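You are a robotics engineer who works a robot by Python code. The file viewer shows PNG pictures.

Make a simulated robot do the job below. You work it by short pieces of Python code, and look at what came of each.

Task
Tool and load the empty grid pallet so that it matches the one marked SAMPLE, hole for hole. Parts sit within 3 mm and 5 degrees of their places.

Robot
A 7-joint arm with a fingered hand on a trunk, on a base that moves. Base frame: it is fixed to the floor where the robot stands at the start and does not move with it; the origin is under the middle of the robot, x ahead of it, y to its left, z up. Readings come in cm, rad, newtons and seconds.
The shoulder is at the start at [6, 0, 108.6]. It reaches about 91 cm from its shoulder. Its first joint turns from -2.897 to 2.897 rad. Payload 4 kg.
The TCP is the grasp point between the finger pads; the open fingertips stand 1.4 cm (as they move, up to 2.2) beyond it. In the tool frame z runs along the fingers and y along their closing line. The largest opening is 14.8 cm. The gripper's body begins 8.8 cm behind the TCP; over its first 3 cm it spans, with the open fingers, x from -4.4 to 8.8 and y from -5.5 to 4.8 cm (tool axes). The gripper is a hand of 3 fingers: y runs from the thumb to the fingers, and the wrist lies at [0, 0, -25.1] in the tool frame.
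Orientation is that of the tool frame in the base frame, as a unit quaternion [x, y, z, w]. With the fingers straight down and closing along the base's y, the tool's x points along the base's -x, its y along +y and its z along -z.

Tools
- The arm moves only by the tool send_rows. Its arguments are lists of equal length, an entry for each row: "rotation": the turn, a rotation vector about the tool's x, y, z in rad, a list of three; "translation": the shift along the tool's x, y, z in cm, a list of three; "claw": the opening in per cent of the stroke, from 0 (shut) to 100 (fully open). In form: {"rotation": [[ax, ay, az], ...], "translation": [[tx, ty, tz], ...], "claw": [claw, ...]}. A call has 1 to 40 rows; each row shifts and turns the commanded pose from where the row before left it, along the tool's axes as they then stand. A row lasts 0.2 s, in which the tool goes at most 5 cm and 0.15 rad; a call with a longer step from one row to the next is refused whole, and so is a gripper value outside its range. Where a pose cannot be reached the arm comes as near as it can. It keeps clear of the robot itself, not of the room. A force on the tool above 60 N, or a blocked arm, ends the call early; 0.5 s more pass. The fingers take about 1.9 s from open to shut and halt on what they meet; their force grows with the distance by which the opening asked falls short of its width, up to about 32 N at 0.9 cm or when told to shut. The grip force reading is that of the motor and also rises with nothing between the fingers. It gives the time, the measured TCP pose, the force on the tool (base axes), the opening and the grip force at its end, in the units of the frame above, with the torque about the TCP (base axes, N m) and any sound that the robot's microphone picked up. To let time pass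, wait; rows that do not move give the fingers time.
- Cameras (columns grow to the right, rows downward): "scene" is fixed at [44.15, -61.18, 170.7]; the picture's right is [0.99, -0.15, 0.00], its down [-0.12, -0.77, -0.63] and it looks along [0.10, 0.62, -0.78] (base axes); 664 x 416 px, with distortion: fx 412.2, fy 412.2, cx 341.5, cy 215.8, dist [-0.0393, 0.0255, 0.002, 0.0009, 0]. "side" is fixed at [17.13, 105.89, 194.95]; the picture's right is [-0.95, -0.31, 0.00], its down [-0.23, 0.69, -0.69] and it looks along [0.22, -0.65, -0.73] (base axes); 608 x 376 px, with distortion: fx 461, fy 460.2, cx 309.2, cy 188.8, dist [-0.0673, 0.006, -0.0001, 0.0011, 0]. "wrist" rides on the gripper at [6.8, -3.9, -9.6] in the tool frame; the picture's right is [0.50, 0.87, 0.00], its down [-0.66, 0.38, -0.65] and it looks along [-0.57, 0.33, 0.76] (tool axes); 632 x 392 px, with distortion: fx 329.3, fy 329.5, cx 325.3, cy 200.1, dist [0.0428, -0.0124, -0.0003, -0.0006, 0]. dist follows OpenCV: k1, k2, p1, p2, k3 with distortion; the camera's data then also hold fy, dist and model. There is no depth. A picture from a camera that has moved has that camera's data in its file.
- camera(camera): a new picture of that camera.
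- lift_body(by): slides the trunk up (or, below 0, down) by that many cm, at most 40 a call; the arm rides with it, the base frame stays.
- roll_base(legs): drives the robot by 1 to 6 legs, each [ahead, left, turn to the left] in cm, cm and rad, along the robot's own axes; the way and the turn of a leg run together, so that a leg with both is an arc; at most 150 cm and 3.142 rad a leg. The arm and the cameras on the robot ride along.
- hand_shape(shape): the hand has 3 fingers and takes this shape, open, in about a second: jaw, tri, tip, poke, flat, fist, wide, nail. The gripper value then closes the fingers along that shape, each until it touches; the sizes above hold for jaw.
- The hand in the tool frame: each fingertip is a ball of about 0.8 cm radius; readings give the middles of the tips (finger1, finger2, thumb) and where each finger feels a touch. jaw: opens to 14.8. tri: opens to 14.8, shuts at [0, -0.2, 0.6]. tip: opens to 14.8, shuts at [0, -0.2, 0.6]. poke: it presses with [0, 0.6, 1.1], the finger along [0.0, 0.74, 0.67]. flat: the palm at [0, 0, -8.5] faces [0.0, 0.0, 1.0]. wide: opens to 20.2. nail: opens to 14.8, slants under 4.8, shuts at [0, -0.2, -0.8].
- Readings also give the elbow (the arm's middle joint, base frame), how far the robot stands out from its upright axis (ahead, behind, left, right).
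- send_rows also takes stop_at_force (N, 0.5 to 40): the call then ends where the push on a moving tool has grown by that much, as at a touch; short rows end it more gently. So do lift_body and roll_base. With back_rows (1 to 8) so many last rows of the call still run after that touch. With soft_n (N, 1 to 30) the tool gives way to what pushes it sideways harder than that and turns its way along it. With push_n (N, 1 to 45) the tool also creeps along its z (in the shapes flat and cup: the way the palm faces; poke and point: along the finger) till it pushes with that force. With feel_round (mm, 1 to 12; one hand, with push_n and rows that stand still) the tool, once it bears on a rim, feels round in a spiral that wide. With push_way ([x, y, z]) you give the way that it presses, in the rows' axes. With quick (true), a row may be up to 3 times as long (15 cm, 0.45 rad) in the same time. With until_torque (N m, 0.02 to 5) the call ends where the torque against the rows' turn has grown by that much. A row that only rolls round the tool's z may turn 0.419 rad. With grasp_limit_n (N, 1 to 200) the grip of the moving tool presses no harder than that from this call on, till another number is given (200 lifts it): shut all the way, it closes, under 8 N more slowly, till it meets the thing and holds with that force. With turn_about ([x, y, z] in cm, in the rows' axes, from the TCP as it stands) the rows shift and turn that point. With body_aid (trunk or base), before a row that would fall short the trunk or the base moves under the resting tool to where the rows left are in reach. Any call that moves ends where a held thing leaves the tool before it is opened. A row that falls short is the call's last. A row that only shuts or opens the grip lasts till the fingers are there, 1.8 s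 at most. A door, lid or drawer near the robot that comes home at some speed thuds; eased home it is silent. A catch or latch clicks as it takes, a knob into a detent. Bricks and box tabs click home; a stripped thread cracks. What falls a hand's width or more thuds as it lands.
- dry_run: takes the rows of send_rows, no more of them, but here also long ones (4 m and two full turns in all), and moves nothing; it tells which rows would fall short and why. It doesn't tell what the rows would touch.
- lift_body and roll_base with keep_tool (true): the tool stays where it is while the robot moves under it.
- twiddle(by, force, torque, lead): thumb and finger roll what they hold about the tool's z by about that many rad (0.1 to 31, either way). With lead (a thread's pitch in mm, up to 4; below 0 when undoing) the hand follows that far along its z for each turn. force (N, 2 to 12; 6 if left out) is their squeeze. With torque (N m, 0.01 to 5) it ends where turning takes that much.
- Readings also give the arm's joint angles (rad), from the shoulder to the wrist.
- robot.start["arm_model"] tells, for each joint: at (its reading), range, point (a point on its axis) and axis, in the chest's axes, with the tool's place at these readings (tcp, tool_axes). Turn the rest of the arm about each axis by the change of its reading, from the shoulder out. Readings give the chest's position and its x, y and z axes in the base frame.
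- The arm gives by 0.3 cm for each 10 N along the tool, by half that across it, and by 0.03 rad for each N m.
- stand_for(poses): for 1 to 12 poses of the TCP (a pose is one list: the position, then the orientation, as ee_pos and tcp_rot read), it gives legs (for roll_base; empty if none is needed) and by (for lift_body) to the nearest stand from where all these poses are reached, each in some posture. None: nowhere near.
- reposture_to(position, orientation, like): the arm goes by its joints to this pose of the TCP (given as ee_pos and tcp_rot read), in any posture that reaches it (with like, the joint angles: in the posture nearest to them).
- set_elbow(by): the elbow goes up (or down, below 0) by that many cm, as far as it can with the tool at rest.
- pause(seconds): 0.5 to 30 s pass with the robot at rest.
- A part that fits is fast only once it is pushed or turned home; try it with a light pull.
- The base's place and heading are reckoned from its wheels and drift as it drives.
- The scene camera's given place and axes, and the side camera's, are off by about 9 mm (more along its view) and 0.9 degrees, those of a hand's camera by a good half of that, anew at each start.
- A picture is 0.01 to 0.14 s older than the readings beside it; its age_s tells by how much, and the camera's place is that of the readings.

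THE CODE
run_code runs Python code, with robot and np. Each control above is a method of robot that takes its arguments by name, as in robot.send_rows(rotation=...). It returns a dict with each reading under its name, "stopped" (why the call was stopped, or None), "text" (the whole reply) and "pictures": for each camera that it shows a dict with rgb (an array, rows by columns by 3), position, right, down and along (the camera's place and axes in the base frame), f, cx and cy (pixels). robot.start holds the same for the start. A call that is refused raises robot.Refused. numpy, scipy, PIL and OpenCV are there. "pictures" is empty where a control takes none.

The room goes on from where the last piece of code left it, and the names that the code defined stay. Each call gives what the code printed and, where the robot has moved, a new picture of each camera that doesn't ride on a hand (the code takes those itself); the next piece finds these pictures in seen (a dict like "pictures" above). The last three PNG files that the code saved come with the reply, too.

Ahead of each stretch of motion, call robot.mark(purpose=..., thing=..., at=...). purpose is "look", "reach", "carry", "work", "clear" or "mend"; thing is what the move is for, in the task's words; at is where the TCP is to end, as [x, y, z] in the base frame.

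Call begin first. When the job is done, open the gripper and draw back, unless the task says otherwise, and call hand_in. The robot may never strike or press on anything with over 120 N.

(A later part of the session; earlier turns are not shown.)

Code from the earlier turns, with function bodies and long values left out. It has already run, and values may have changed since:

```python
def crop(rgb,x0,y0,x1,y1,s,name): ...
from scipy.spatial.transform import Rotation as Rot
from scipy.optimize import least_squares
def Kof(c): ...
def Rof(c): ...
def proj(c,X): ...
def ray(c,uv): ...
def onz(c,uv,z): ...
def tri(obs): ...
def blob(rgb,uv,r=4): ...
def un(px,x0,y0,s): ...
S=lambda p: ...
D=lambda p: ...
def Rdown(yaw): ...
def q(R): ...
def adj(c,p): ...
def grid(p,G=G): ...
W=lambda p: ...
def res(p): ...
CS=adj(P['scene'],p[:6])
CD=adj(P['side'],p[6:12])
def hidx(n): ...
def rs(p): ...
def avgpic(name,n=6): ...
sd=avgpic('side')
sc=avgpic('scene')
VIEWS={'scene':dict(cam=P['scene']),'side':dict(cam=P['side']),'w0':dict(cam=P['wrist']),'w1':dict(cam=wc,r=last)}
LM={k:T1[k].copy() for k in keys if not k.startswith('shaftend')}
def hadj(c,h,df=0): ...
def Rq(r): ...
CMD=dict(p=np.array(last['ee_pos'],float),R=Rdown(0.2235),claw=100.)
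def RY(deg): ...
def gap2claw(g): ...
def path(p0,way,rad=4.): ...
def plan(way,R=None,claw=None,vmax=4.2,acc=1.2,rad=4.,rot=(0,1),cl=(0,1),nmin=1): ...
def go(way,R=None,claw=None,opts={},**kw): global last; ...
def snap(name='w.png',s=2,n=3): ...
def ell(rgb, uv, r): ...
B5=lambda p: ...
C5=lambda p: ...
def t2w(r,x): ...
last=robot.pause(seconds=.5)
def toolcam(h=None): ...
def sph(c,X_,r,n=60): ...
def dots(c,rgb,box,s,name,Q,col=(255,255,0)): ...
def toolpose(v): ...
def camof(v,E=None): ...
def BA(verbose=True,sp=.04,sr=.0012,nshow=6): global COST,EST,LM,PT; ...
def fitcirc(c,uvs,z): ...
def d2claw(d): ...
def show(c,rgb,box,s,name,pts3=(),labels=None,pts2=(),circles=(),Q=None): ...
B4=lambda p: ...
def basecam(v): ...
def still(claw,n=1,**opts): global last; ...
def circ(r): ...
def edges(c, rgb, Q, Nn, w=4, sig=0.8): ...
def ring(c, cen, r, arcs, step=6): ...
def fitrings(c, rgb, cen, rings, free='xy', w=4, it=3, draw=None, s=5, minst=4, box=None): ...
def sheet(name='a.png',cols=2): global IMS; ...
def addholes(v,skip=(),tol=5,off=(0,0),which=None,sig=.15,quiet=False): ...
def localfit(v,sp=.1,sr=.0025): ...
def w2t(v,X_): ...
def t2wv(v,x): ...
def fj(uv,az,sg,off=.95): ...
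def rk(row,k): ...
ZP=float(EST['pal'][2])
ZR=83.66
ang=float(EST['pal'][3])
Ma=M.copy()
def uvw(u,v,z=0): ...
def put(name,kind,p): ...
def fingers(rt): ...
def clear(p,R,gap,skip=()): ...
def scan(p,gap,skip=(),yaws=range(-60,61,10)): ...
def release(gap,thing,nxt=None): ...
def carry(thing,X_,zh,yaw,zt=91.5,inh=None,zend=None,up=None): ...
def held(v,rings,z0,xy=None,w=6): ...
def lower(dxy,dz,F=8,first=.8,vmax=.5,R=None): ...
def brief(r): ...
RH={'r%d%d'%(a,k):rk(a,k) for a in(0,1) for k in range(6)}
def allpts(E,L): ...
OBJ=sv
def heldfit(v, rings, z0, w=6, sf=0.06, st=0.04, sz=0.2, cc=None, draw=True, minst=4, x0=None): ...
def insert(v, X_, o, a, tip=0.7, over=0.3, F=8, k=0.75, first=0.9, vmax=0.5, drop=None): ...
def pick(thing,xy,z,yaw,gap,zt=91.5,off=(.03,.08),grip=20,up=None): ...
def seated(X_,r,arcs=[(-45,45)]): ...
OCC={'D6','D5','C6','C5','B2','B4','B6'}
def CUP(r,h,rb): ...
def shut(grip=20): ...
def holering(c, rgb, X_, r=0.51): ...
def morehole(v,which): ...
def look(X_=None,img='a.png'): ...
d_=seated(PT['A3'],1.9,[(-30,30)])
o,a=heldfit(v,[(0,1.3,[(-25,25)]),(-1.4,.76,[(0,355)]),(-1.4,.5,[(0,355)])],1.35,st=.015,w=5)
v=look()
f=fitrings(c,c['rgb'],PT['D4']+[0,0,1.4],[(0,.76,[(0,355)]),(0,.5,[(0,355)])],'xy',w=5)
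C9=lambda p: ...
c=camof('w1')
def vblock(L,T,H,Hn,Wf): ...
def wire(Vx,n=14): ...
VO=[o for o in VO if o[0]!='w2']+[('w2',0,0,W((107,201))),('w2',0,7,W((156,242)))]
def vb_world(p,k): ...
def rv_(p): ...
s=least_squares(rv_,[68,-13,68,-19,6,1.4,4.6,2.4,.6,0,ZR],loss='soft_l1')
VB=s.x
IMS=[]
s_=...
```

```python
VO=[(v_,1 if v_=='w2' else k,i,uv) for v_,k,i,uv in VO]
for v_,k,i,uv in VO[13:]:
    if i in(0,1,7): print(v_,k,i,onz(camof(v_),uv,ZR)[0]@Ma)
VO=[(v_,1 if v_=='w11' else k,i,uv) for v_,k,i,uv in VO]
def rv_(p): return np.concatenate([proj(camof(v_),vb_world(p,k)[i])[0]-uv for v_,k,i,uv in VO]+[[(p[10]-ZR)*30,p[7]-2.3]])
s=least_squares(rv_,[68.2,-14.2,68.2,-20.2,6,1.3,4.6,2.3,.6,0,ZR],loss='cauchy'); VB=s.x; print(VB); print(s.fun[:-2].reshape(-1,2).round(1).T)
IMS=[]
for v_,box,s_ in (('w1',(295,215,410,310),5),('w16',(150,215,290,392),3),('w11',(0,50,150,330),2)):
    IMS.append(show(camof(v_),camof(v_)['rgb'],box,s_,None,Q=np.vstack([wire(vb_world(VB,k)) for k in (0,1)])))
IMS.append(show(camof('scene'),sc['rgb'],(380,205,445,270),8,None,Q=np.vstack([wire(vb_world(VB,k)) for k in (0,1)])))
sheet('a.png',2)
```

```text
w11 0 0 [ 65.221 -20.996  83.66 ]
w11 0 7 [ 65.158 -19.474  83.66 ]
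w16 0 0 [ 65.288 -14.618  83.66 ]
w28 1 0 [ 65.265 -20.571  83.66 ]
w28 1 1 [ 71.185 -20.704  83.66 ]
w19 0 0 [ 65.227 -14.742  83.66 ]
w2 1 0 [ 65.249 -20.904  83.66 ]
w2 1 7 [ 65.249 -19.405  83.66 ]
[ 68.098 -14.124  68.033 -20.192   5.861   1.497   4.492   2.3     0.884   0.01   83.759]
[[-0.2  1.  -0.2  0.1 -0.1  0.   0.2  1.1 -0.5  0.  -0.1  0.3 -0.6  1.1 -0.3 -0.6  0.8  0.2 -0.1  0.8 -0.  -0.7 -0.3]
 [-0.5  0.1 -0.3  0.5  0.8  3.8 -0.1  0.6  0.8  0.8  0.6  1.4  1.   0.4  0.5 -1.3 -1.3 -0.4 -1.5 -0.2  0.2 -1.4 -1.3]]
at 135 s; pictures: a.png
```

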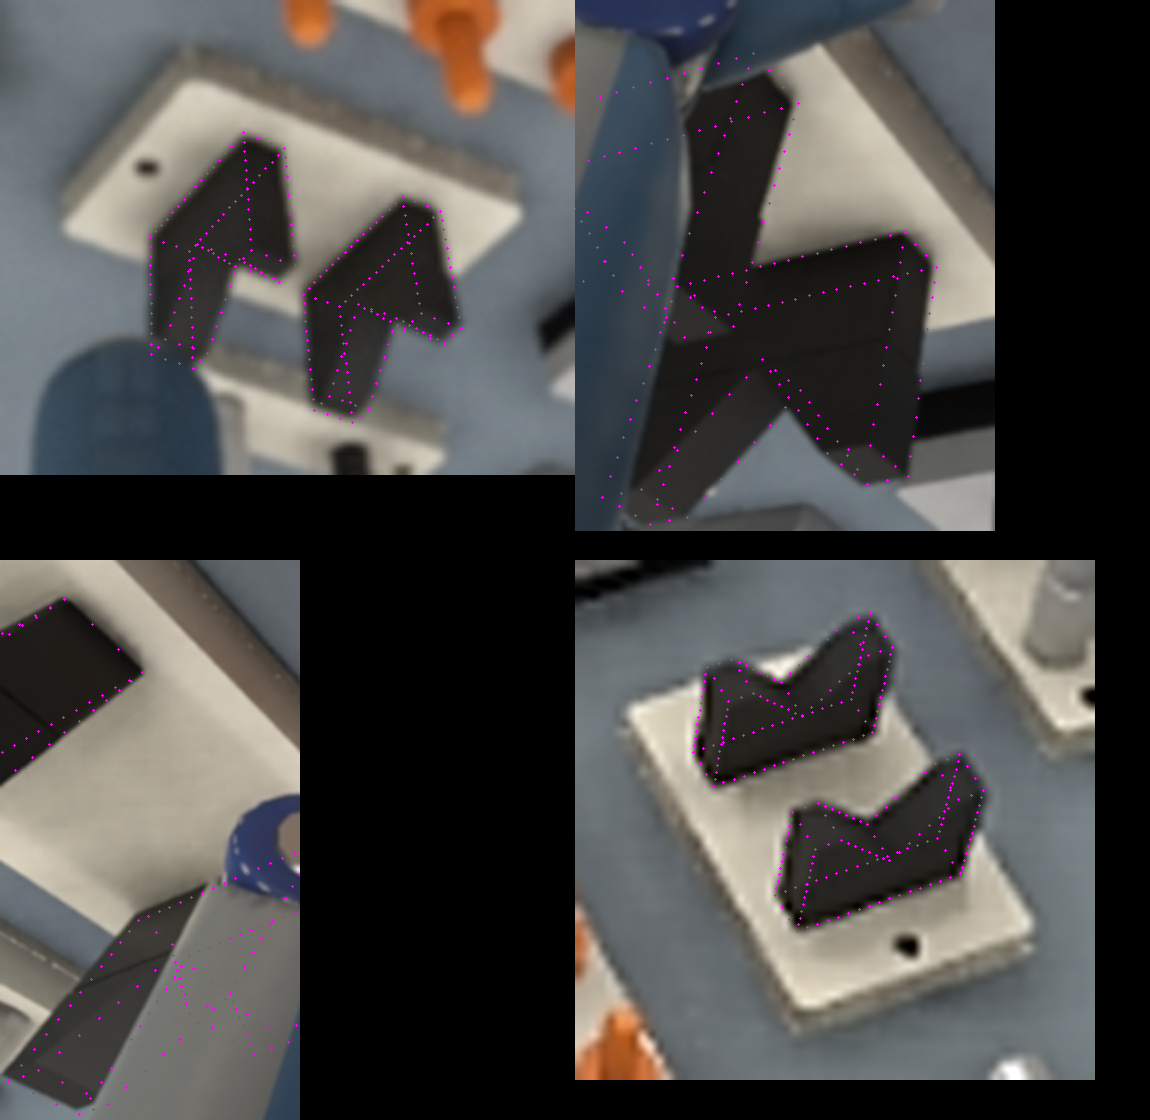

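```python
CMD['p']+=[.08,-.08,0]
VC=[uvw(68.13,-14.14,ZR),uvw(68.1,-20.17,ZR)]
for k in (0,1): OBJ['V%d'%(k+1)]=[('b',*VC[k][:2],np.array([3,.75]),ZR+4.55,ang)]
OBJ['pinion']=[('c',*LM['pinion_top'][:2],1.6,88.9)]; OBJ['step']=[('c',*LM['step_top'][:2],1.1,90.4)]
OBJ['shaft']=[('b',*uvw(68.2,-36)[:2],np.array([2.,7.3]),87,ang)]
R0=RY(0); CD1=(PT['C1']+PT['D1'])/2; CD3=(PT['C3']+PT['D3'])/2
print(clear(np.r_[VC[1][:2],85.8]-R0@[0,-.55,0],R0,5.,['V2']),clear(CD1+[0,0,2]-R0@[0,-.55,0],R0,4.6),clear(CD3+[0,0,2]-R0@[0,-.55,0],R0,4.6))
release(3.9,'white datum puck at D4')
pick('V block',VC[1],85.8,0,5.0,zt=92,up=92,off=(0,-.55))
print(last['fingertips'],last['touch'])
vg=snap('c.png')
```

```text
(1.48, 'V1') (5.28, 'or1') (1.01, 'white')
t 137.0  ee [63.22 21.4  86.27] err [-0.03  0.09  0.31] [-1.  2.  2.] F [-0.8, 0.8, 4.2] gap 4.26 grip 10.7
t 137.8 STOP stopped in row 2: the held thing left the tool; the commanded pose is  ee [63.21 21.4  86.32] err [-7.55 25.35  0.52] [ -0.   2. 805.] F [-0.3, -0.4, 2.9] gap 3.78 grip 0.0
Traceback (most recent call last):
  File "code49", line 10, in <module>
    pick('V block',VC[1],85.8,0,5.0,zt=92,up=92,off=(0,-.55))
    ~~~~^^^^^^^^^^^^^^^^^^^^^^^^^^^^^^^^^^^^^^^^^^^^^^^^^^^^^
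  File "code38", line 6, in pick
    if last['stopped'] or np.linalg.norm(last['ft_force'])>4: raise RuntimeError('contact')
                                                              ^^^^^^^^^^^^^^^^^^^^^^^^^^^^^
RuntimeError: contact
at 138 s; pictures: scene, side
```

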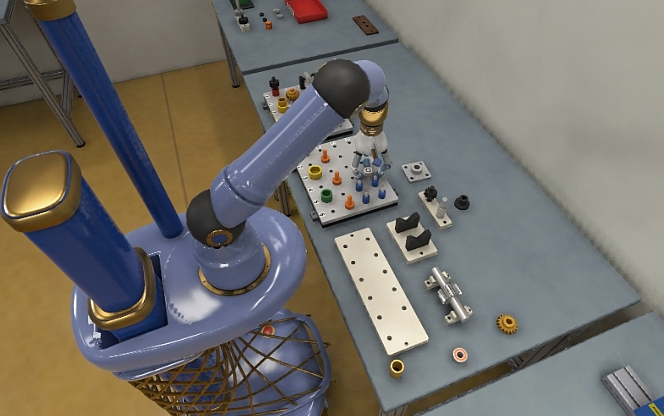

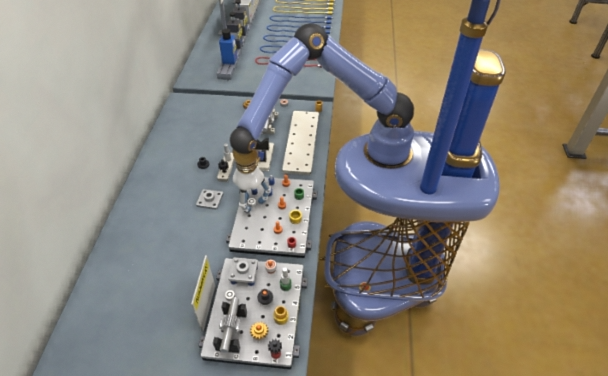

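```python
print(last['text'])
v=look(); c=camof(v)
f=fitrings(c,c['rgb'],PT['D4']+[0,0,1.4],[(0,.76,[(0,355)]),(0,.5,[(0,355)])],'xy',w=5); print('puck top vs seat',f[0]-PT['D4'],f[3:])
```

```text
time: 137.8
ee_pos: [63.21, 21.4, 86.32]
tcp_rot: [-0.493, 0.87, 0.0, -0.001]
ft_force: [-0.3, -0.4, 2.9]
torque: [-0.02, 0.0, 0.04]
finger_gap: 3.78
finger_force: 0.0
shape: jaw
fingertips: [[2.4, 1.33, 0.57], [-2.36, 1.44, 0.63], [0.02, -2.63, 0.63]]
touch: [[2.24, 1.47, 1.51], [-2.43, 1.18, 1.57], [-0.13, -3.03, 1.53]]
joint angles: [0.086, 0.791, 0.749, 1.777, -0.691, 0.86, -1.388]
elbow: [51.72, -2.72, 130.51]
joints allow a turn about the tool's z of: [5.76, -1.92]
trunk travel left (down, up): [-52.1, 6.9]
robot x, y, heading: [20.89, -9.83, 0.223]
stands out: [53.8, 31.7, 32.8, 32.3]
chest position: [20.83, -9.83, 108.62]
chest axes: [[0.9751, 0.2217, 0.0001], [-0.2217, 0.9751, 0.0], [-0.0001, 0.0, 1.0]]
stopped in row 2: the held thing left the tool; the commanded pose is now the measured one
local w31 5 [-0.05 -0.03 -0.03 -0.53 -0.07 -0.16] max px 0.06
local w31 6 [-0.05 -0.02 -0.04 -0.28 -0.07 -0.37] max px 0.09
puck top vs seat [ 0.032 -0.021  1.4  ] (0.38, 120)
at 138 s; pictures: a.png
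```

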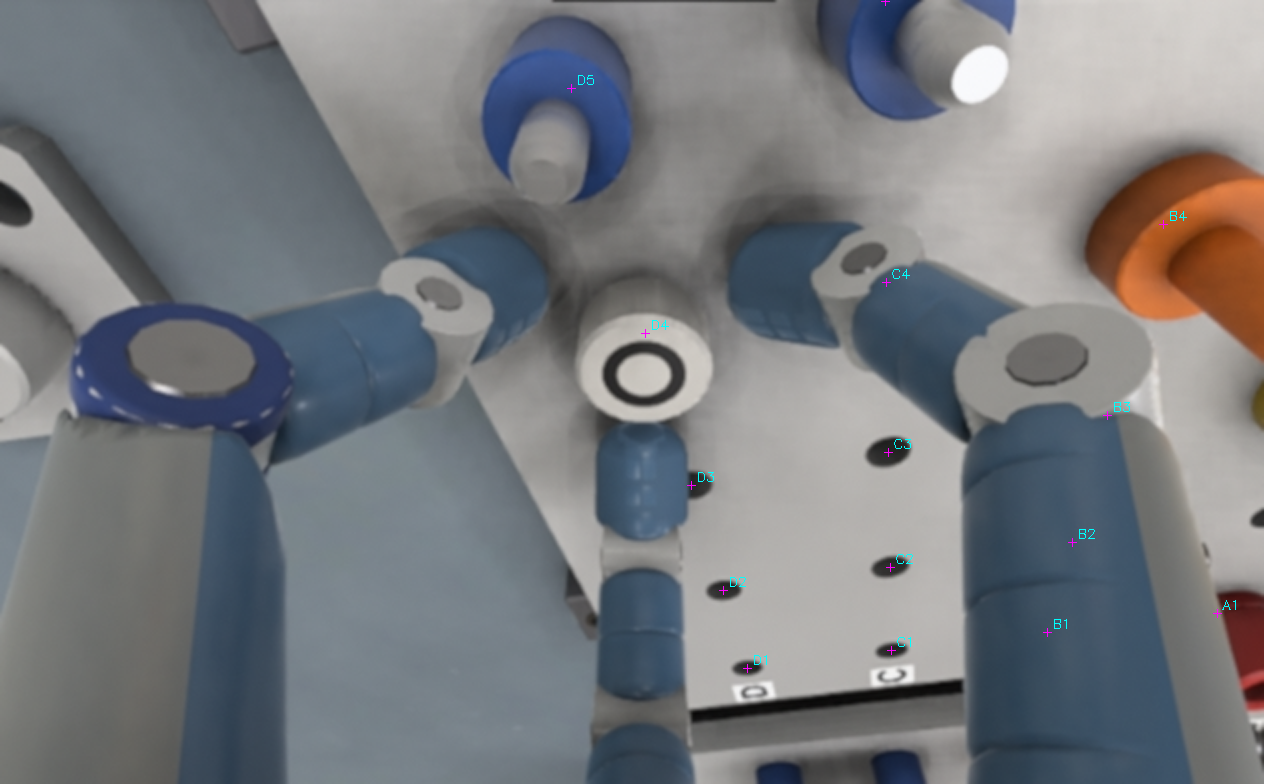

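```python
def resync():
    CMD.update(p=np.array(last['ee_pos'],float),R=Rq(last))
CMD.update(p=np.array(last['ee_pos'],float),R=Rot.from_matrix((toolpose(v)[1]+Rq(last))/2).as_matrix(),claw=gap2claw(3.9))
pick('V block',VC[1],85.8,0,5.0,zt=92,up=92,off=(0,-.55))
print(last['fingertips'],last['touch'])
vg=snap('c.png')
```

```text
t 141.3  ee [70.78 -3.87 85.47] err [ 0.02  0.08 -0.33] [-0.  2. -1.] F [0.5, 0.3, -0.2] gap 4.98 grip 0.0
t 143.2  ee [70.78 -3.92 85.43] err [ 0.02  0.03 -0.37] [-2.  2. -1.] F [0.2, -1.2, 0.2] gap 2.03 grip 20.0
in hand [-0.009 -0.452  0.323] r 0.56
[[0.44, 0.83, 0.07], [-0.66, 0.74, 0.28], [0.01, -1.81, 0.62]] [[0.27, 0.46, 0.43], [-0.48, 0.41, 0.3], [-0.01, -1.31, 0.53]]
at 143 s; pictures: scene, side, c.png
```

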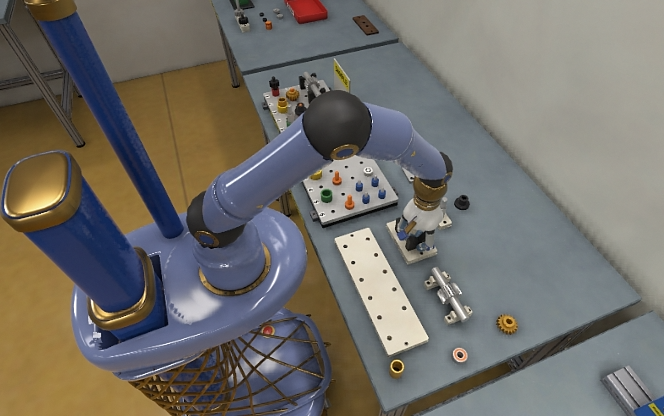

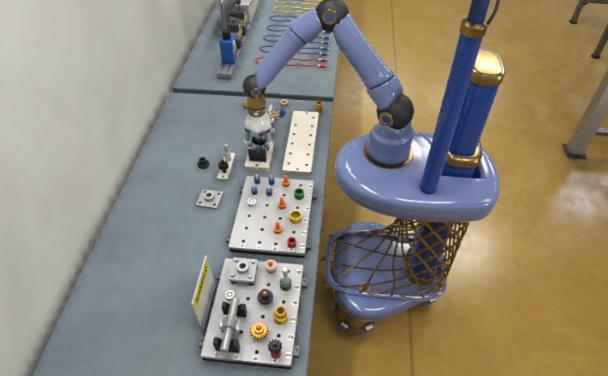

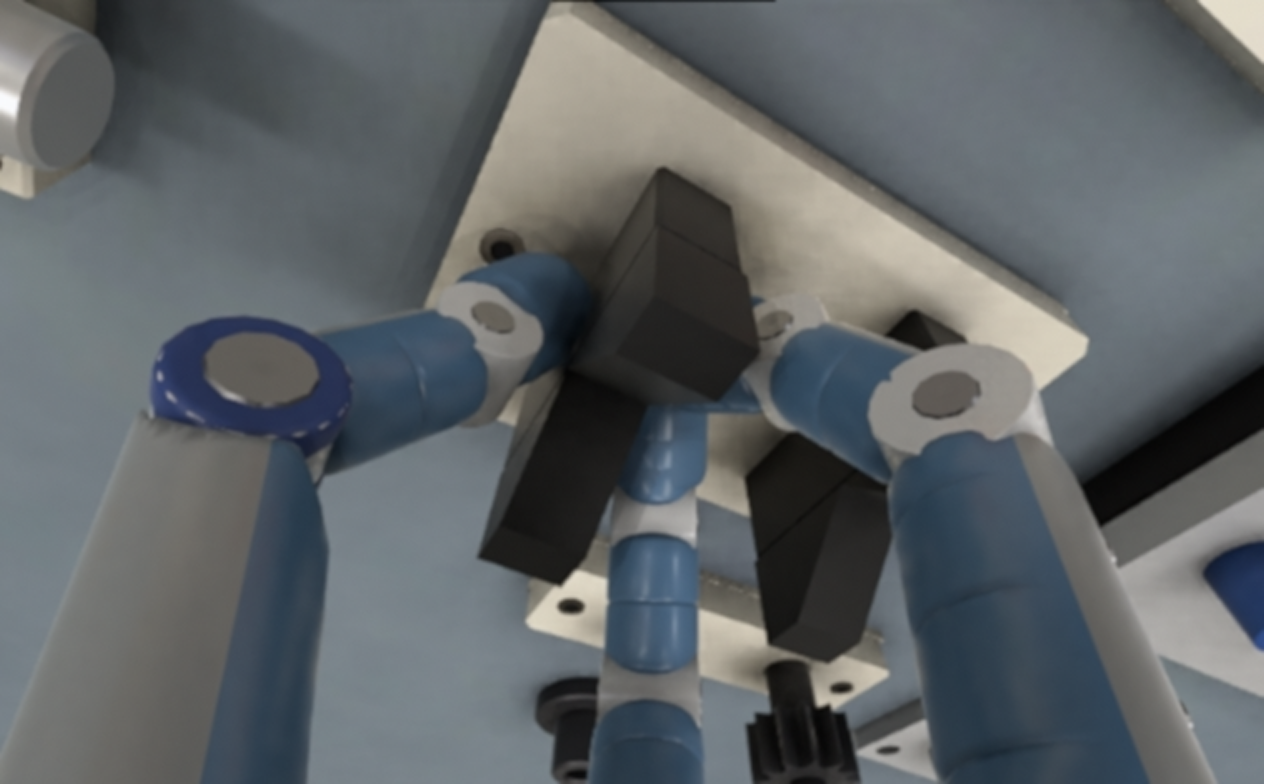

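```python
ct=toolcam(); rgb=VIEWS[vg]['cam']['rgb']
g=np.clip((rgb.astype(float)/255)**.55*255*1.15,0,255).astype(np.uint8)
show(ct,g,(225,70,395,305),5,'a.png');
```

```text
at 143 s; pictures: a.png
```

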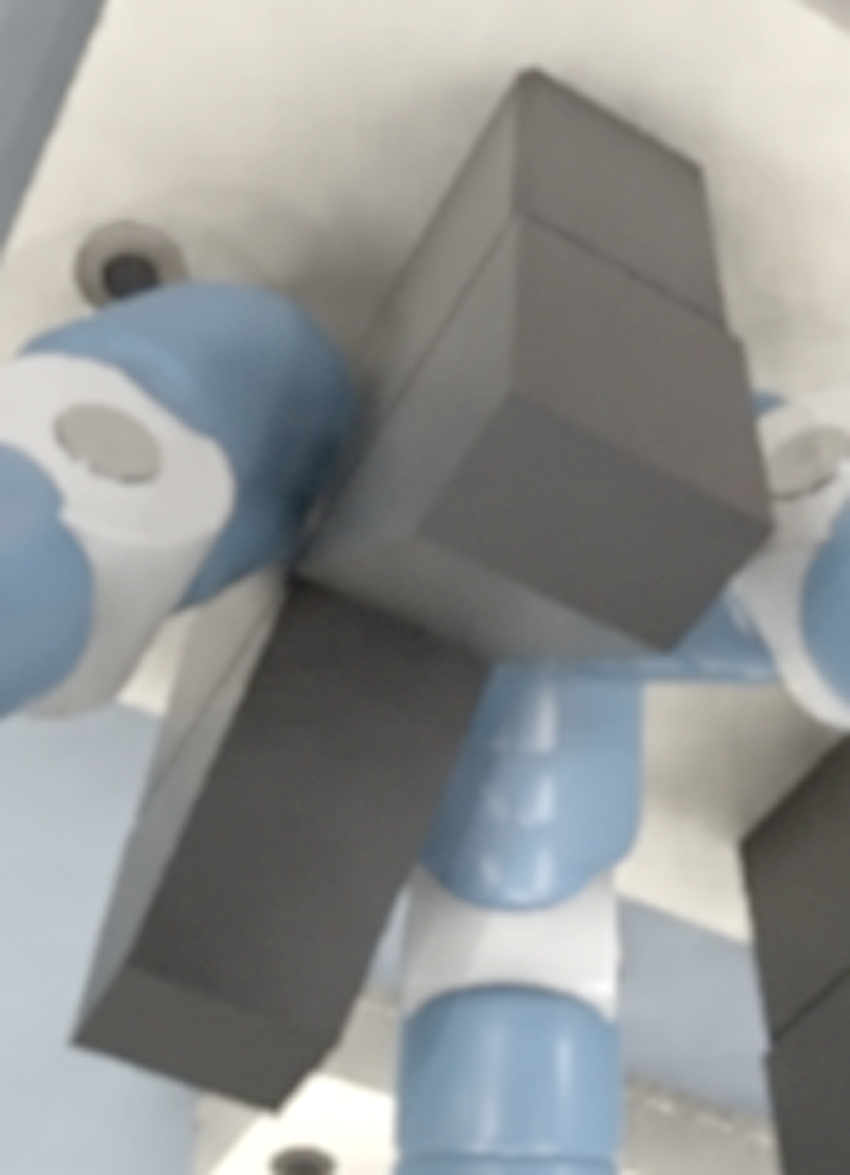

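```python
E5=lambda p:un(p,225,70,5)
VK={0:(531,62),7:(704,168),6:(516,388),13:(773,528),5:(416,528),12:(670,655),4:(293,570),11:(492,662),3:(131,962),10:(332,1055),2:(70,1045),9:(277,1114)}
F0=np.diag([-1.,1,-1])
def vb_tool(dim,p): return (vblock(*dim)@F0)@Rot.from_rotvec(p[3:6]).as_matrix().T+p[:3]
for L_ in (5.8,6.0,6.2):
    f=lambda x:np.concatenate([proj(ct,vb_tool(np.r_[L_,x[6:]],x)[i])[0]-E5(uv) for i,uv in VK.items()])
    s=least_squares(f,[0,-.55,1.7,0,0,0,1.5,4.5,2.3,.8],loss='soft_l1',f_scale=.5); print(L_,s.x[:3],np.degrees(s.x[3:6]).round(1),s.x[6:],np.abs(s.fun).max().round(2))
    if L_==6.0: VD=np.r_[L_,s.x[6:]]; VP=s.x[:6].copy()
print('rack seat in tool',w2t(vg,VC[1]))
```

```text
5.8 [ 0.016 -0.457  1.746] [-3.1 -1.6  0.5] [1.523 4.665 2.672 0.946] 2.11
6.0 [-0.214 -0.346  2.136] [-3.1 -1.6  0.5] [1.576 4.826 2.764 0.979] 2.11
6.2 [-0.443 -0.234  2.527] [-3.1 -1.6  0.5] [1.628 4.987 2.856 1.011] 2.11
rack seat in tool [-0.017 -0.471  1.834]
at 143 s; pictures: none, as the robot has not moved
```

```python
def vb_pts(dim,Hs):
    V_=vblock(*dim); L,T=dim[:2]
    return np.vstack([V_,[[-L/2,-T/2,Hs],[-L/2,T/2,Hs],[L/2,-T/2,Hs]]])
VK.update({14:(520,212),15:(738,340),16:(135,825)})
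def vb_t(dim,Hs,p): return (vb_pts(dim,Hs)@F0)@Rot.from_rotvec(p[3:6]).as_matrix().T+p[:3]
f=lambda x:np.concatenate([(proj(ct,vb_t(np.r_[5.8,x[6:10]],x[10],x)[i])[0]-E5(uv))*(.3 if i in(0,7) else 1) for i,uv in VK.items()])
s=least_squares(f,[0,-.55,1.7,0,0,0,1.5,4.5,2.3,.8,2.3],loss='soft_l1',f_scale=.5); print(s.x[:3],np.degrees(s.x[3:6]).round(1),s.x[6:]); print(dict(zip(VK,s.fun.reshape(-1,2).round(1).tolist())))
VD=np.r_[5.8,s.x[6:10]]; VHs=s.x[10]; VP=s.x[:6].copy(); VOFF={i:E5(uv)-proj(ct,vb_t(VD,VHs,VP)[i])[0] for i,uv in VK.items()}
CMD['p'][2]-=.2
v=carry('V block to holes C1 and D1',CD1,89.4,0,zt=93.8,inh=VP[:3])
print(last['fingertips'],last['touch'])
def gam(rgb): return np.clip((rgb.astype(float)/255)**.55*255*1.15,0,255).astype(np.uint8)
show(ct,gam(VIEWS[v]['cam']['rgb']),(225,70,395,305),5,'b.png',pts2=(),pts3=vb_t(VD,VHs,VP)[list(VK)]);
```

```text
[ 0.012 -0.45   1.763] [-3.1 -1.6  0.4] [1.535 4.674 2.68  0.944 2.602]
{0: [-0.3, -0.2], 7: [0.1, 0.1], 6: [-0.4, 0.3], 13: [-0.0, 0.1], 5: [0.8, 0.2], 12: [-0.4, -0.5], 4: [1.0, -0.1], 11: [0.6, 0.3], 3: [-1.3, 0.2], 10: [1.3, -2.1], 2: [-0.1, -0.3], 9: [-0.1, 0.9], 14: [0.1, 0.1], 15: [-0.1, -0.5], 16: [-0.5, 0.2]}
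t 147.0  ee [57.57 35.35 89.47] err [ 0.13 -0.11  0.07] [-2.  4. -1.] F [0.2, 0.1, -1.1] gap 2.01 grip 19.6
local w33 2 [-0.06  0.02  0.01 -0.17  0.34  0.35] max px 0.02
local w33 4 [-0.06  0.01  0.02  0.35  0.64  0.6 ] max px 0.16
w33 target in tool [ 0.046 -0.308  4.596]
[[0.43, 0.72, 0.09], [-0.66, 0.74, 0.28], [0.01, -1.81, 0.62]] [None, None, [0.0, -1.31, 0.49]]
at 147 s; pictures: scene, side, a.png, b.png
```

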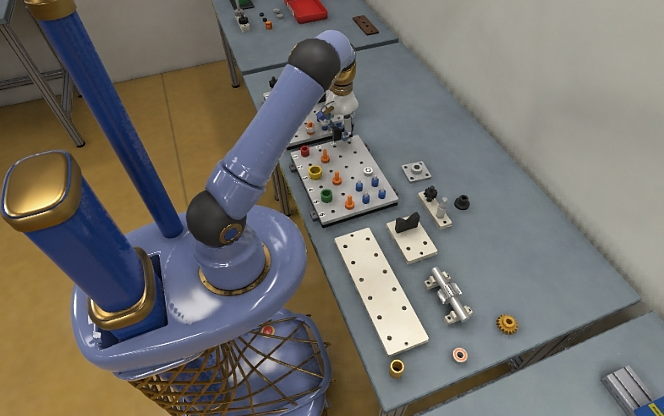

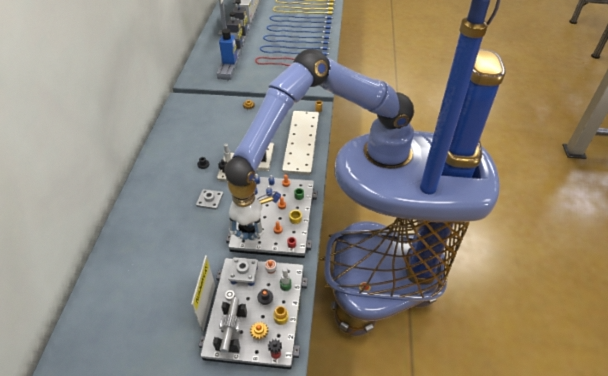

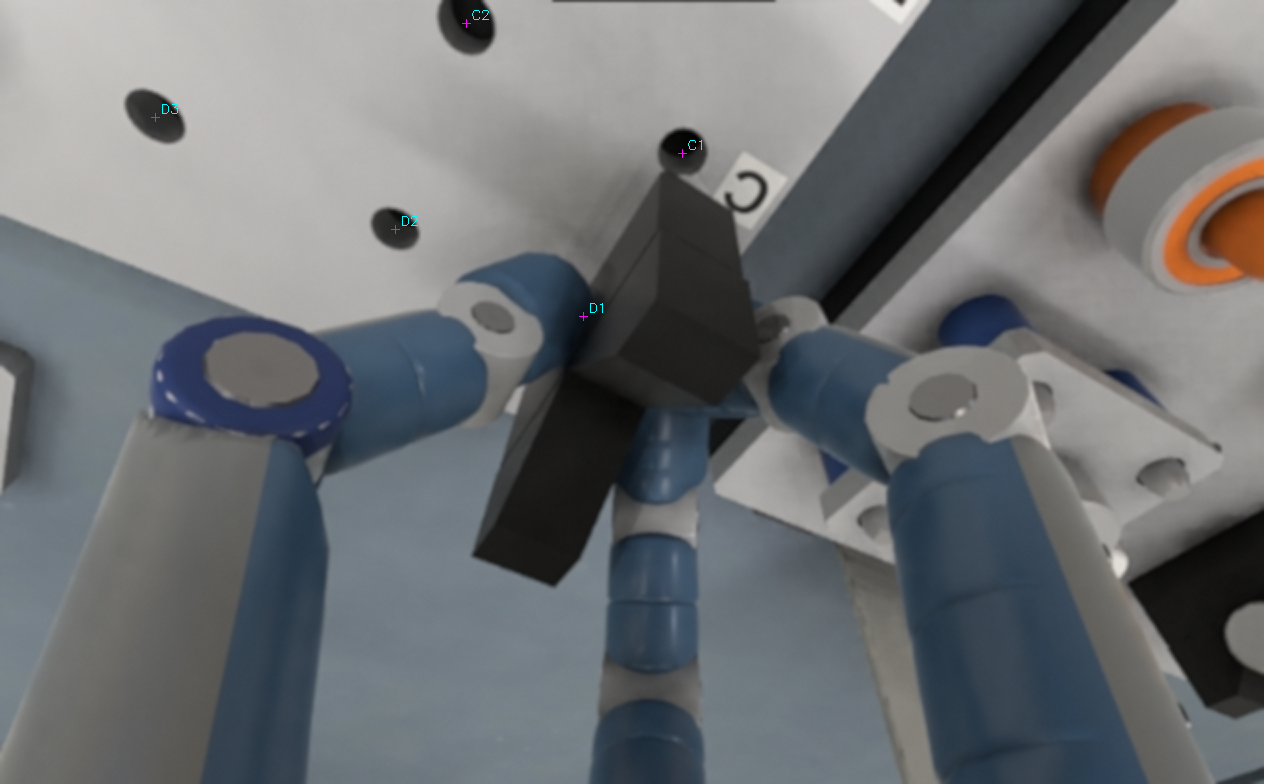

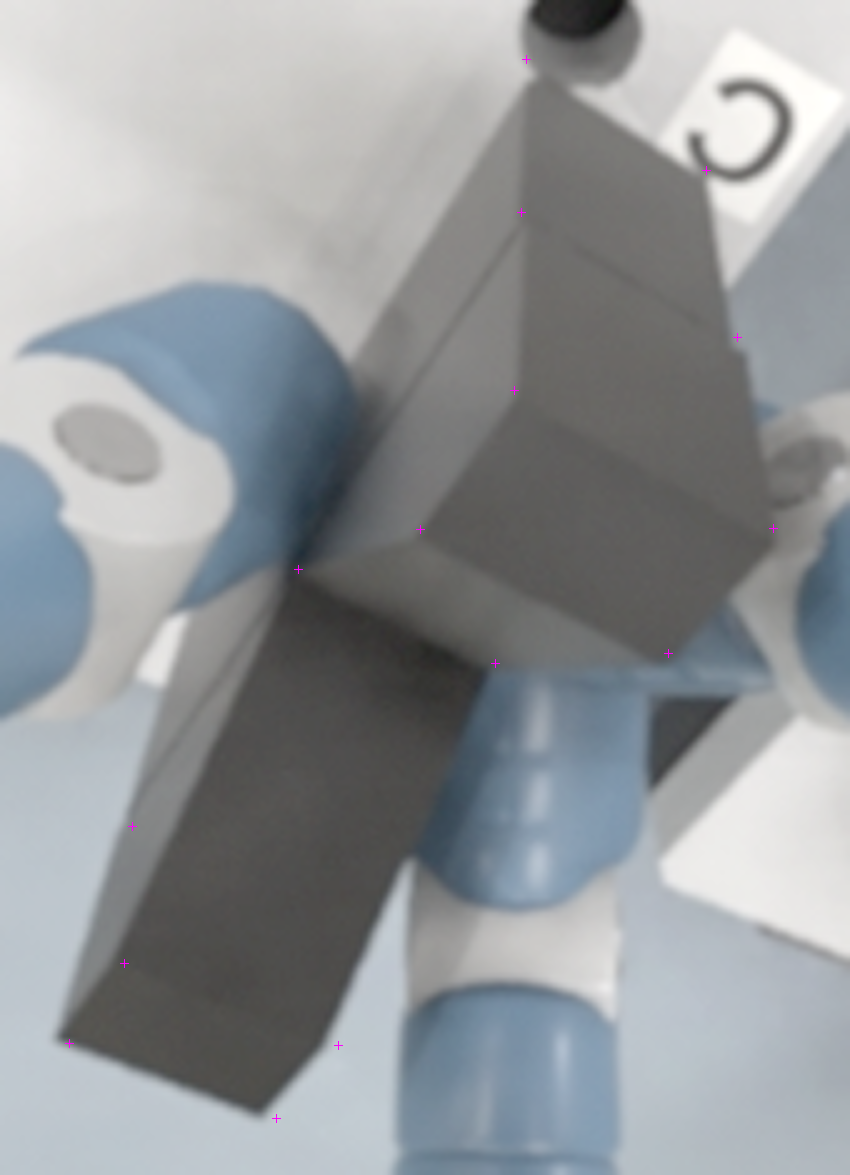

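```python
VE=[(0,7,.15,.85),(7,15,.15,.8),(15,13,.1,.45),(13,12,.15,.85),(0,1,.05,.36),(2,9,.1,.9),(9,10,.2,.85),(10,11,.05,.45),(16,2,.1,.9),(1,16,.25,.85),(4,3,.15,.9),(0,14,.2,.9),(14,6,.15,.85),(6,5,.2,.8),(5,12,.1,.9),(6,13,.1,.9),(12,11,.1,.85),(4,11,.2,.9)]
def vb_edge(dim,Hs,p,shr=0):
    V_=vb_pts(dim,Hs); Q=[];T_=[]
    for a,b,t0,t1 in VE:
        A,B=V_[a].copy(),V_[b].copy()
        if a in(0,1,7):
            for Z in (A,B): Z[:2]-=np.sign(Z[:2])*shr
        t=np.linspace(t0,t1,7)[:,None]; Q.append(A+t*(B-A)); T_.append(np.tile((B-A)/np.linalg.norm(B-A),(7,1)))
    Rm=Rot.from_rotvec(p[3:6]).as_matrix(); return np.vstack(Q)@F0@Rm.T+p[:3],np.vstack(T_)@F0@Rm.T
def vb_fit(views,ps,dimfree=False,ws=(3,2,1.5)):
    global VD,VHs,VS
    x=np.concatenate(list(ps)+[VD[1:],[VHs,VS]]); n=len(views); G_=[gam(VIEWS[v_]['cam']['rgb']) for v_ in views]
    ed=lambda x,k:vb_edge(np.r_[VD[0],x[6*n:6*n+4]],x[6*n+4],x[6*k:6*k+6],x[6*n+5])
    m=np.r_[np.ones(6*n,bool),np.full(6,dimfree)]
    for w_ in ws:
        E_=[]
        for k in range(n):
            Q,T_=ed(x,k); tg=proj(ct,Q+.01*T_)-proj(ct,Q); nn=np.c_[tg[:,1],-tg[:,0]]; nn/=np.linalg.norm(nn,axis=1)[:,None]
            e,st=edges(ct,G_[k],Q,nn,w_+.5); E_.append((e,nn,st>3))
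        def f(y):
            z=x.copy(); z[m]=y
            return np.concatenate([((proj(ct,ed(z,k)[0])-E_[k][0])*E_[k][1]).sum(1)[E_[k][2]] for k in range(n)])
        s=least_squares(f,x[m],loss='cauchy',f_scale=.4,x_scale='jac'); x[m]=s.x
    if dimfree: VD=np.r_[VD[0],x[6*n:6*n+4]]; VHs,VS=x[6*n+4:]; print('dims',VD,VHs,VS)
    for k in range(n):
        print(views[k],x[6*k:6*k+3],np.degrees(x[6*k+3:6*k+6]).round(1),'med',np.median(np.abs(s.fun)).round(2),E_[k][2].sum())
        IMS.append(show(ct,G_[k],(215,65,405,310),4,None,Q=ed(x,k)[0]))
    return [x[6*k:6*k+6] for k in range(n)]
VS=0.02
K2={0:(540,72),7:(708,182),6:(520,400),13:(778,545),5:(419,538),12:(669,667),4:(293,572),11:(489,668),2:(55,1040),9:(261,1116),14:(524,223),15:(745,354)}
def vb_corners(K): return least_squares(lambda x:np.concatenate([proj(ct,vb_t(VD,VHs,x)[i])[0]-E5(uv) for i,uv in K.items()]),VP,loss='soft_l1').x
p2=vb_corners(K2); IMS=[]
p1,p2=vb_fit([vg,v],[VP,p2],True); sheet('a.png')
for n in('C1','D1'): print(n,w2t(v,PT[n]))
pin=lambda p:(np.array([[-2.4,0,-.7],[2.4,0,-.7]])@F0)@Rot.from_rotvec(p[3:6]).as_matrix().T+p[:3]
print(pin(p1),pin(p2))
```

```text
dims [5.8   1.538 4.446 2.51  0.968] -0.4996089763628894 0.03682614435057819
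w32 [ 0.176 -0.574  1.445] [-2.3 -0.6  0.1] med 0.21 100
w33 [ 0.126 -0.541  1.449] [-3.  -0.6  1.5] med 0.21 96
C1 [ 2.446 -0.306  4.602]
D1 [-2.354 -0.31   4.59 ]
[[ 2.568 -0.543  2.17 ]
 [-2.231 -0.55   2.12 ]] [[ 2.517 -0.441  2.17 ]
 [-2.281 -0.569  2.127]]
at 147 s; pictures: a.png
```

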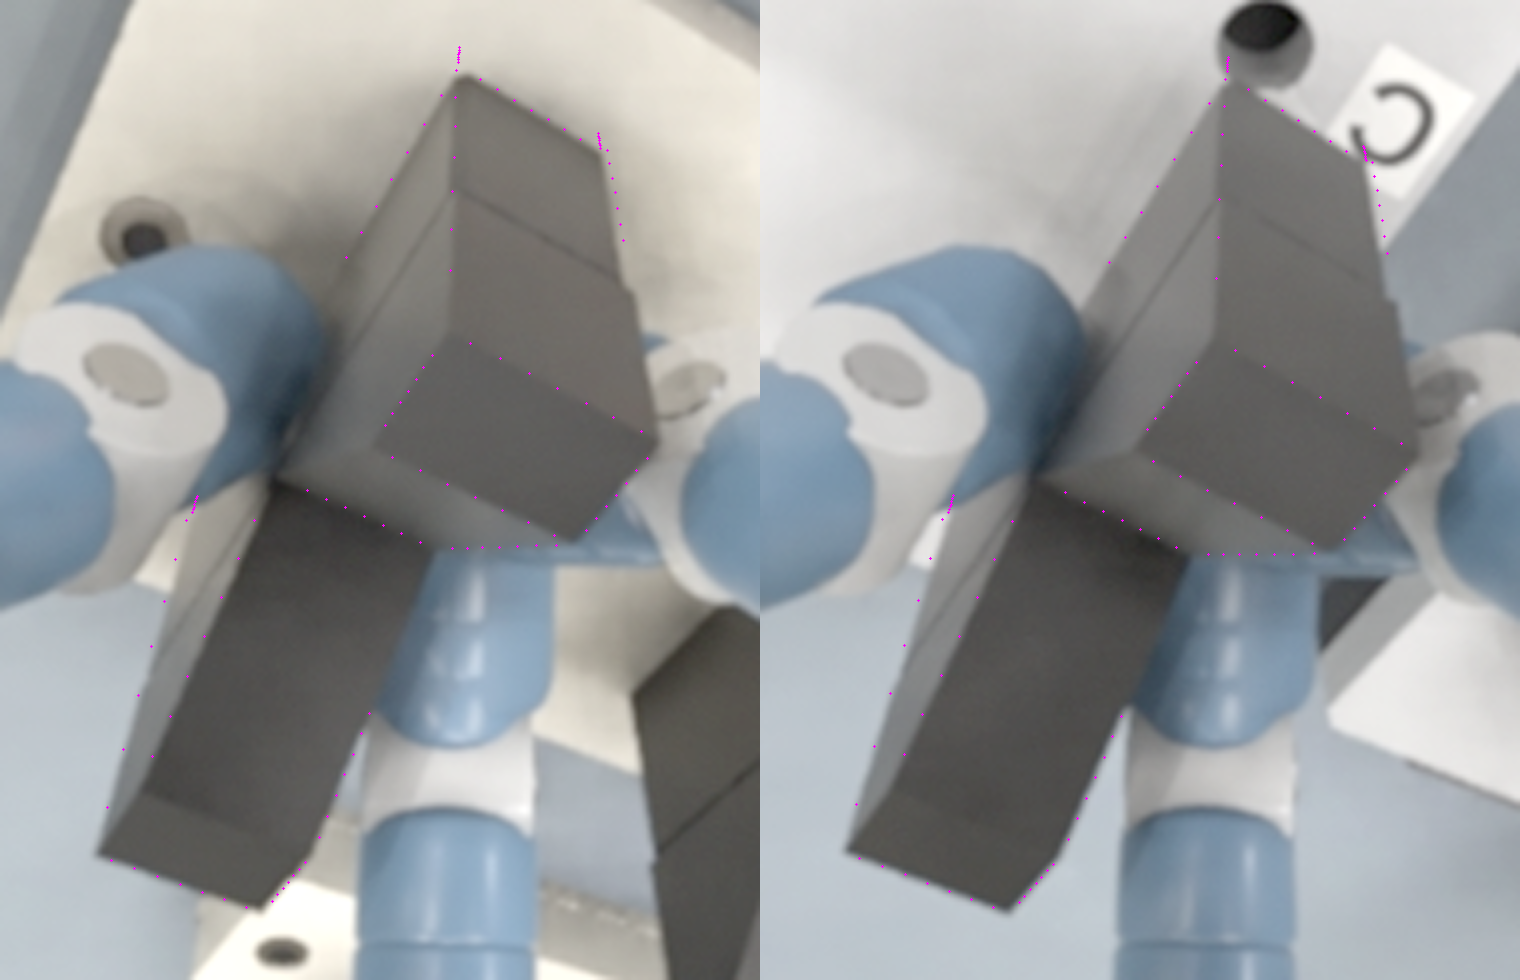

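```python
def insert2(v,X_,Rw,o,Rp,tip=.7,over=.3,F=8,first=.9,vmax=.5):
    # part frame (o,Rp in the tool frame) onto the world frame (X_,Rw); both have z pointing down
    R=CMD['R']; tg=w2t(v,X_); Rt=np.array([w2t(v,np.array(X_)+Rw[:,i])-tg for i in range(3)]).T; dn=Rt[:,2]
    Rc=Rot.from_matrix(Rt@Rp.T).as_matrix(); d=tg-Rc@o
    dz=d@dn; side=d-dn*dz; p0=CMD['p'].copy(); z0=last['ee_pos'][2]; s_=R@side; dw=R@dn
    print('side',side.round(2),'turn deg',np.degrees(Rot.from_matrix(Rc).as_rotvec()).round(1),'expect',round(dz,2))
    go([p0+s_+dw*first,p0+s_+dw*(dz+over)],R@Rc,rad=.4,acc=.4,vmax=vmax,rot=(0,(first+np.linalg.norm(side)*.3)/(dz+over)),opts=dict(stop_at_force=F))
    if last['stopped']:
        if 'measured one' in last['stopped']: resync()
        else: CMD['p'][2]=last['ee_pos'][2]-.05
    w_=z0-last['ee_pos'][2]; print('went',round(w_,2),'short by',round(dz-w_,2),'torque',last['torque']); return dz-w_
VHs=2.5; VD=VD*5.88/5.8
IMS=[]; p1,p2=vb_fit([vg,v],[np.r_[.08,-.52,1.6,p1[3:]],np.r_[.03,-.49,1.6,p2[3:]]]); IMS=[]
s_=insert2(v,CD1,RY(0),p2[:3]+[-.02,0,0],Rot.from_rotvec(p2[3:]*[.8,.6,1]).as_matrix())
v=look(CD1); p3=vb_fit([v],[p2])[0]; sheet('b.png')
```

```text
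w32 [ 0.087 -0.527  1.598] [-2.3 -0.6  0.1] med 0.18 120
w33 [ 0.032 -0.492  1.603] [-3.  -0.6  1.5] med 0.18 116
side [0.05 0.25 0.  ] turn deg [ 2.4  0.2 -1.5] expect 3.02
t 149.4 STOP stopped in row 8: the force on the tool changed by as much as was aske ee [57.39 35.51 86.55] err [ 0.05 -0.19  0.47] [ 1. -1. -1.] F [2.2, -0.8, 1.5] gap 2.04 grip 20.4
went 2.92 short by 0.1 torque [-0.05, -0.03, 0.0]
local w34 3 [-0.08  0.08  0.07 -0.15 -0.34 -1.35] max px 0.04
local w34 3 [-0.08  0.08  0.07 -0.15 -0.34 -1.35] max px 0.04
w34 target in tool [-0.056 -0.472  1.782]
w34 [ 0.054 -0.517  1.568] [-2.2 -0.1  1.4] med 0.18 119
at 149 s; pictures: scene, side, a.png, b.png
```

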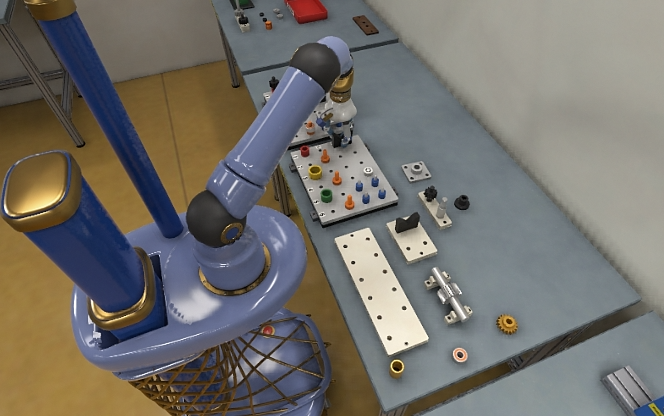

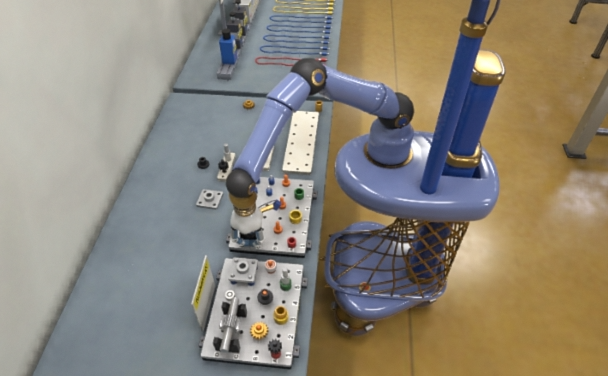

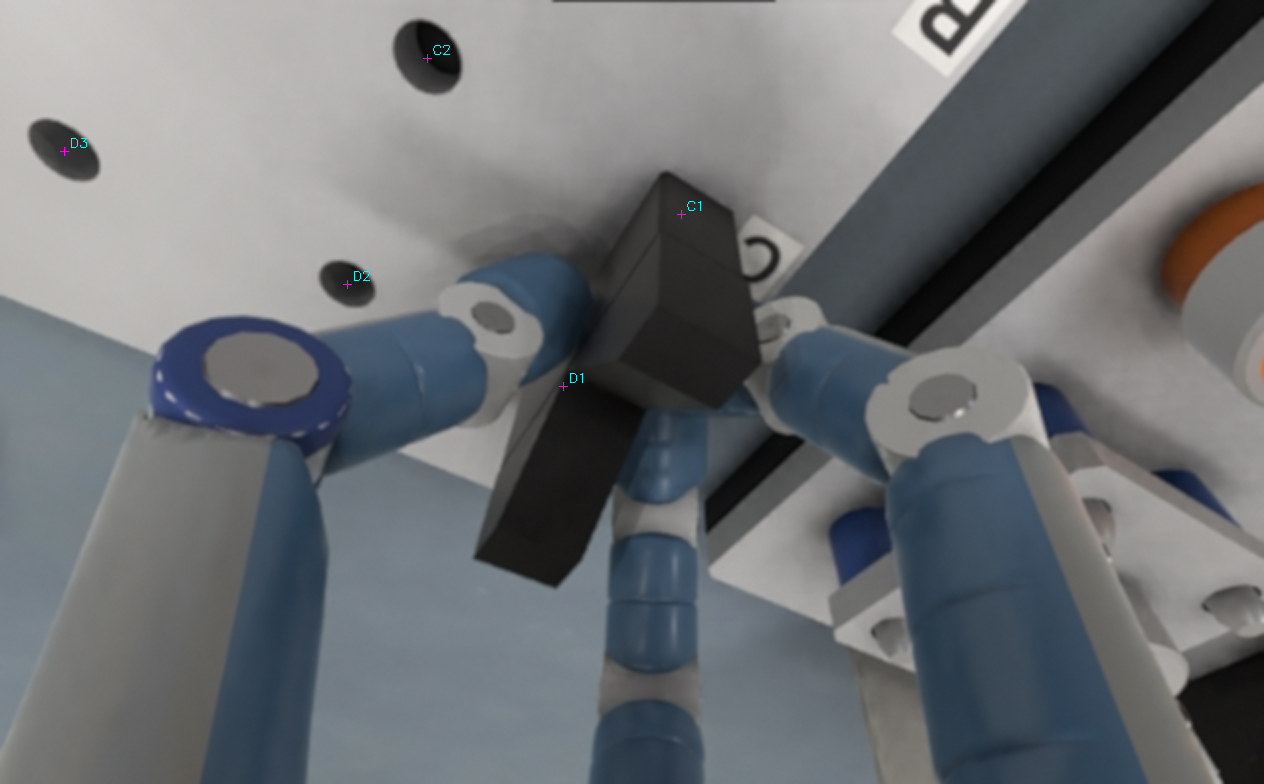

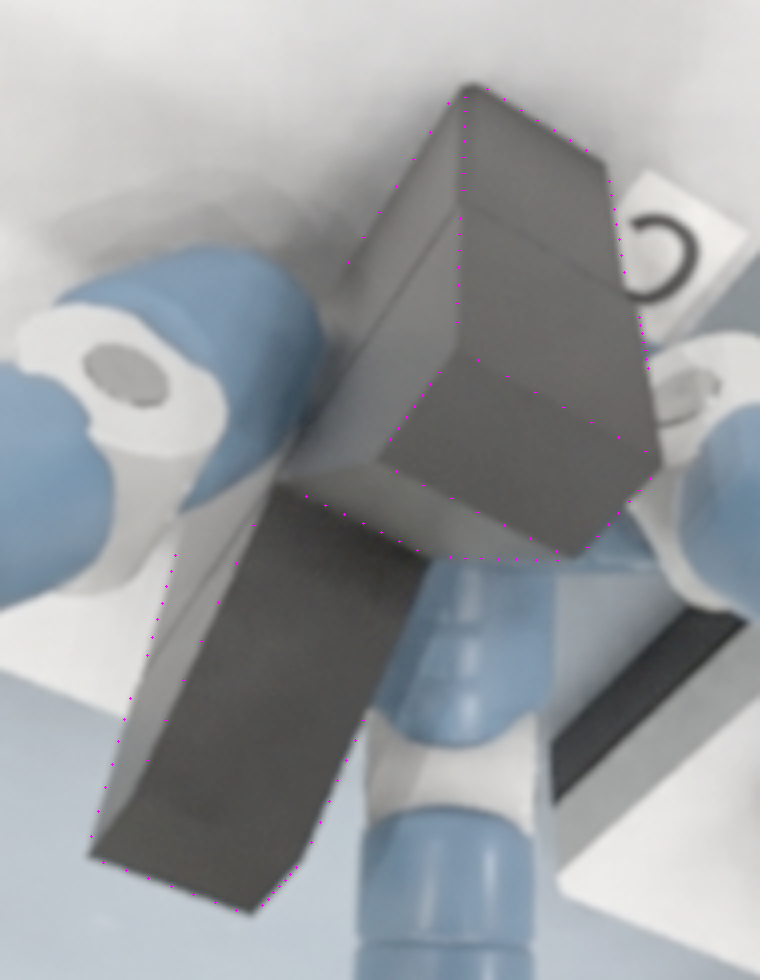

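```python
VD=VD*5.98/5.88; VHs=2.55; OCC|={'C1','D1'}
OBJ['V2']=[('b',*CD1[:2],np.array([3,.8]),ZP+4.6,ang)]
def release(gap,thing,nxt=None):
    robot.mark(purpose='clear',thing=thing,at=CMD['p'].tolist()); still(gap2claw(gap))
    if last['finger_force']>3: still(gap2claw(gap))
release(5.,'V block at C1 and D1'); print(last['fingertips'],last.get('touch'))
assert last['finger_force']<3
pick('V block',VC[0],85.7,0,5.0,zt=92,up=92.5,off=(0,-.5))
print(last['fingertips'],last['touch'])
vg=snap('c.png')
v=carry('V block to holes C3 and D3',CD3,89.6,0,zt=93.8,inh=np.array([0,-.47,0]))
print(last['fingertips'],last['touch'])
show(ct,gam(VIEWS[v]['cam']['rgb']),(225,70,395,305),5,'b.png');
```

```text
t 150.8  ee [57.39 35.52 86.5 ] err [ 0.05 -0.18  0.  ] [ 3. -1. -3.] F [0.7, -0.3, 0.4] gap 4.9 grip 0.1
[[2.7, 1.69, 0.42], [-2.68, 1.64, 0.6], [0.01, -3.38, 0.53]] None
t 154.3  ee [69.5   1.83 85.64] err [ 0.04 -0.06 -0.06] [-3.  6.  1.] F [0.8, -0.3, -0.1] gap 4.96 grip 0.1
t 156.0  ee [69.46  1.86 85.69] err [ 0.   -0.03 -0.01] [-2.  4.  1.] F [-1.3, 0.9, 1.2] gap 1.96 grip 0.1
in hand [-0.348 -0.091  0.607] r 1.13
[[1.31, 0.89, 0.66], [-1.83, 1.14, 0.65], [-0.02, -1.99, 0.51]] [[1.34, 0.28, 0.77], None, [-0.02, -1.37, 0.63]]
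t 159.0  ee [59.64 26.24 89.5 ] err [ 0.07  0.12 -0.1 ] [ 2.  2. -1.] F [-0.6, -0.6, -0.7] gap 1.67 grip 19.8
local w36 3 [-0.05 -0.03  0.04  0.02  0.08  0.16] max px 0.05
local w36 4 [-0.06 -0.02  0.05 -0.54 -0.28 -0.15] max px 0.07
w36 target in tool [-0.014 -0.533  4.743]
[[0.23, 0.78, 0.42], [-0.94, 0.63, 0.29], [0.01, -1.88, 0.54]] [None, None, [-0.1, -1.34, 0.51]]
at 159 s; pictures: scene, side, c.png, a.png, b.png
```

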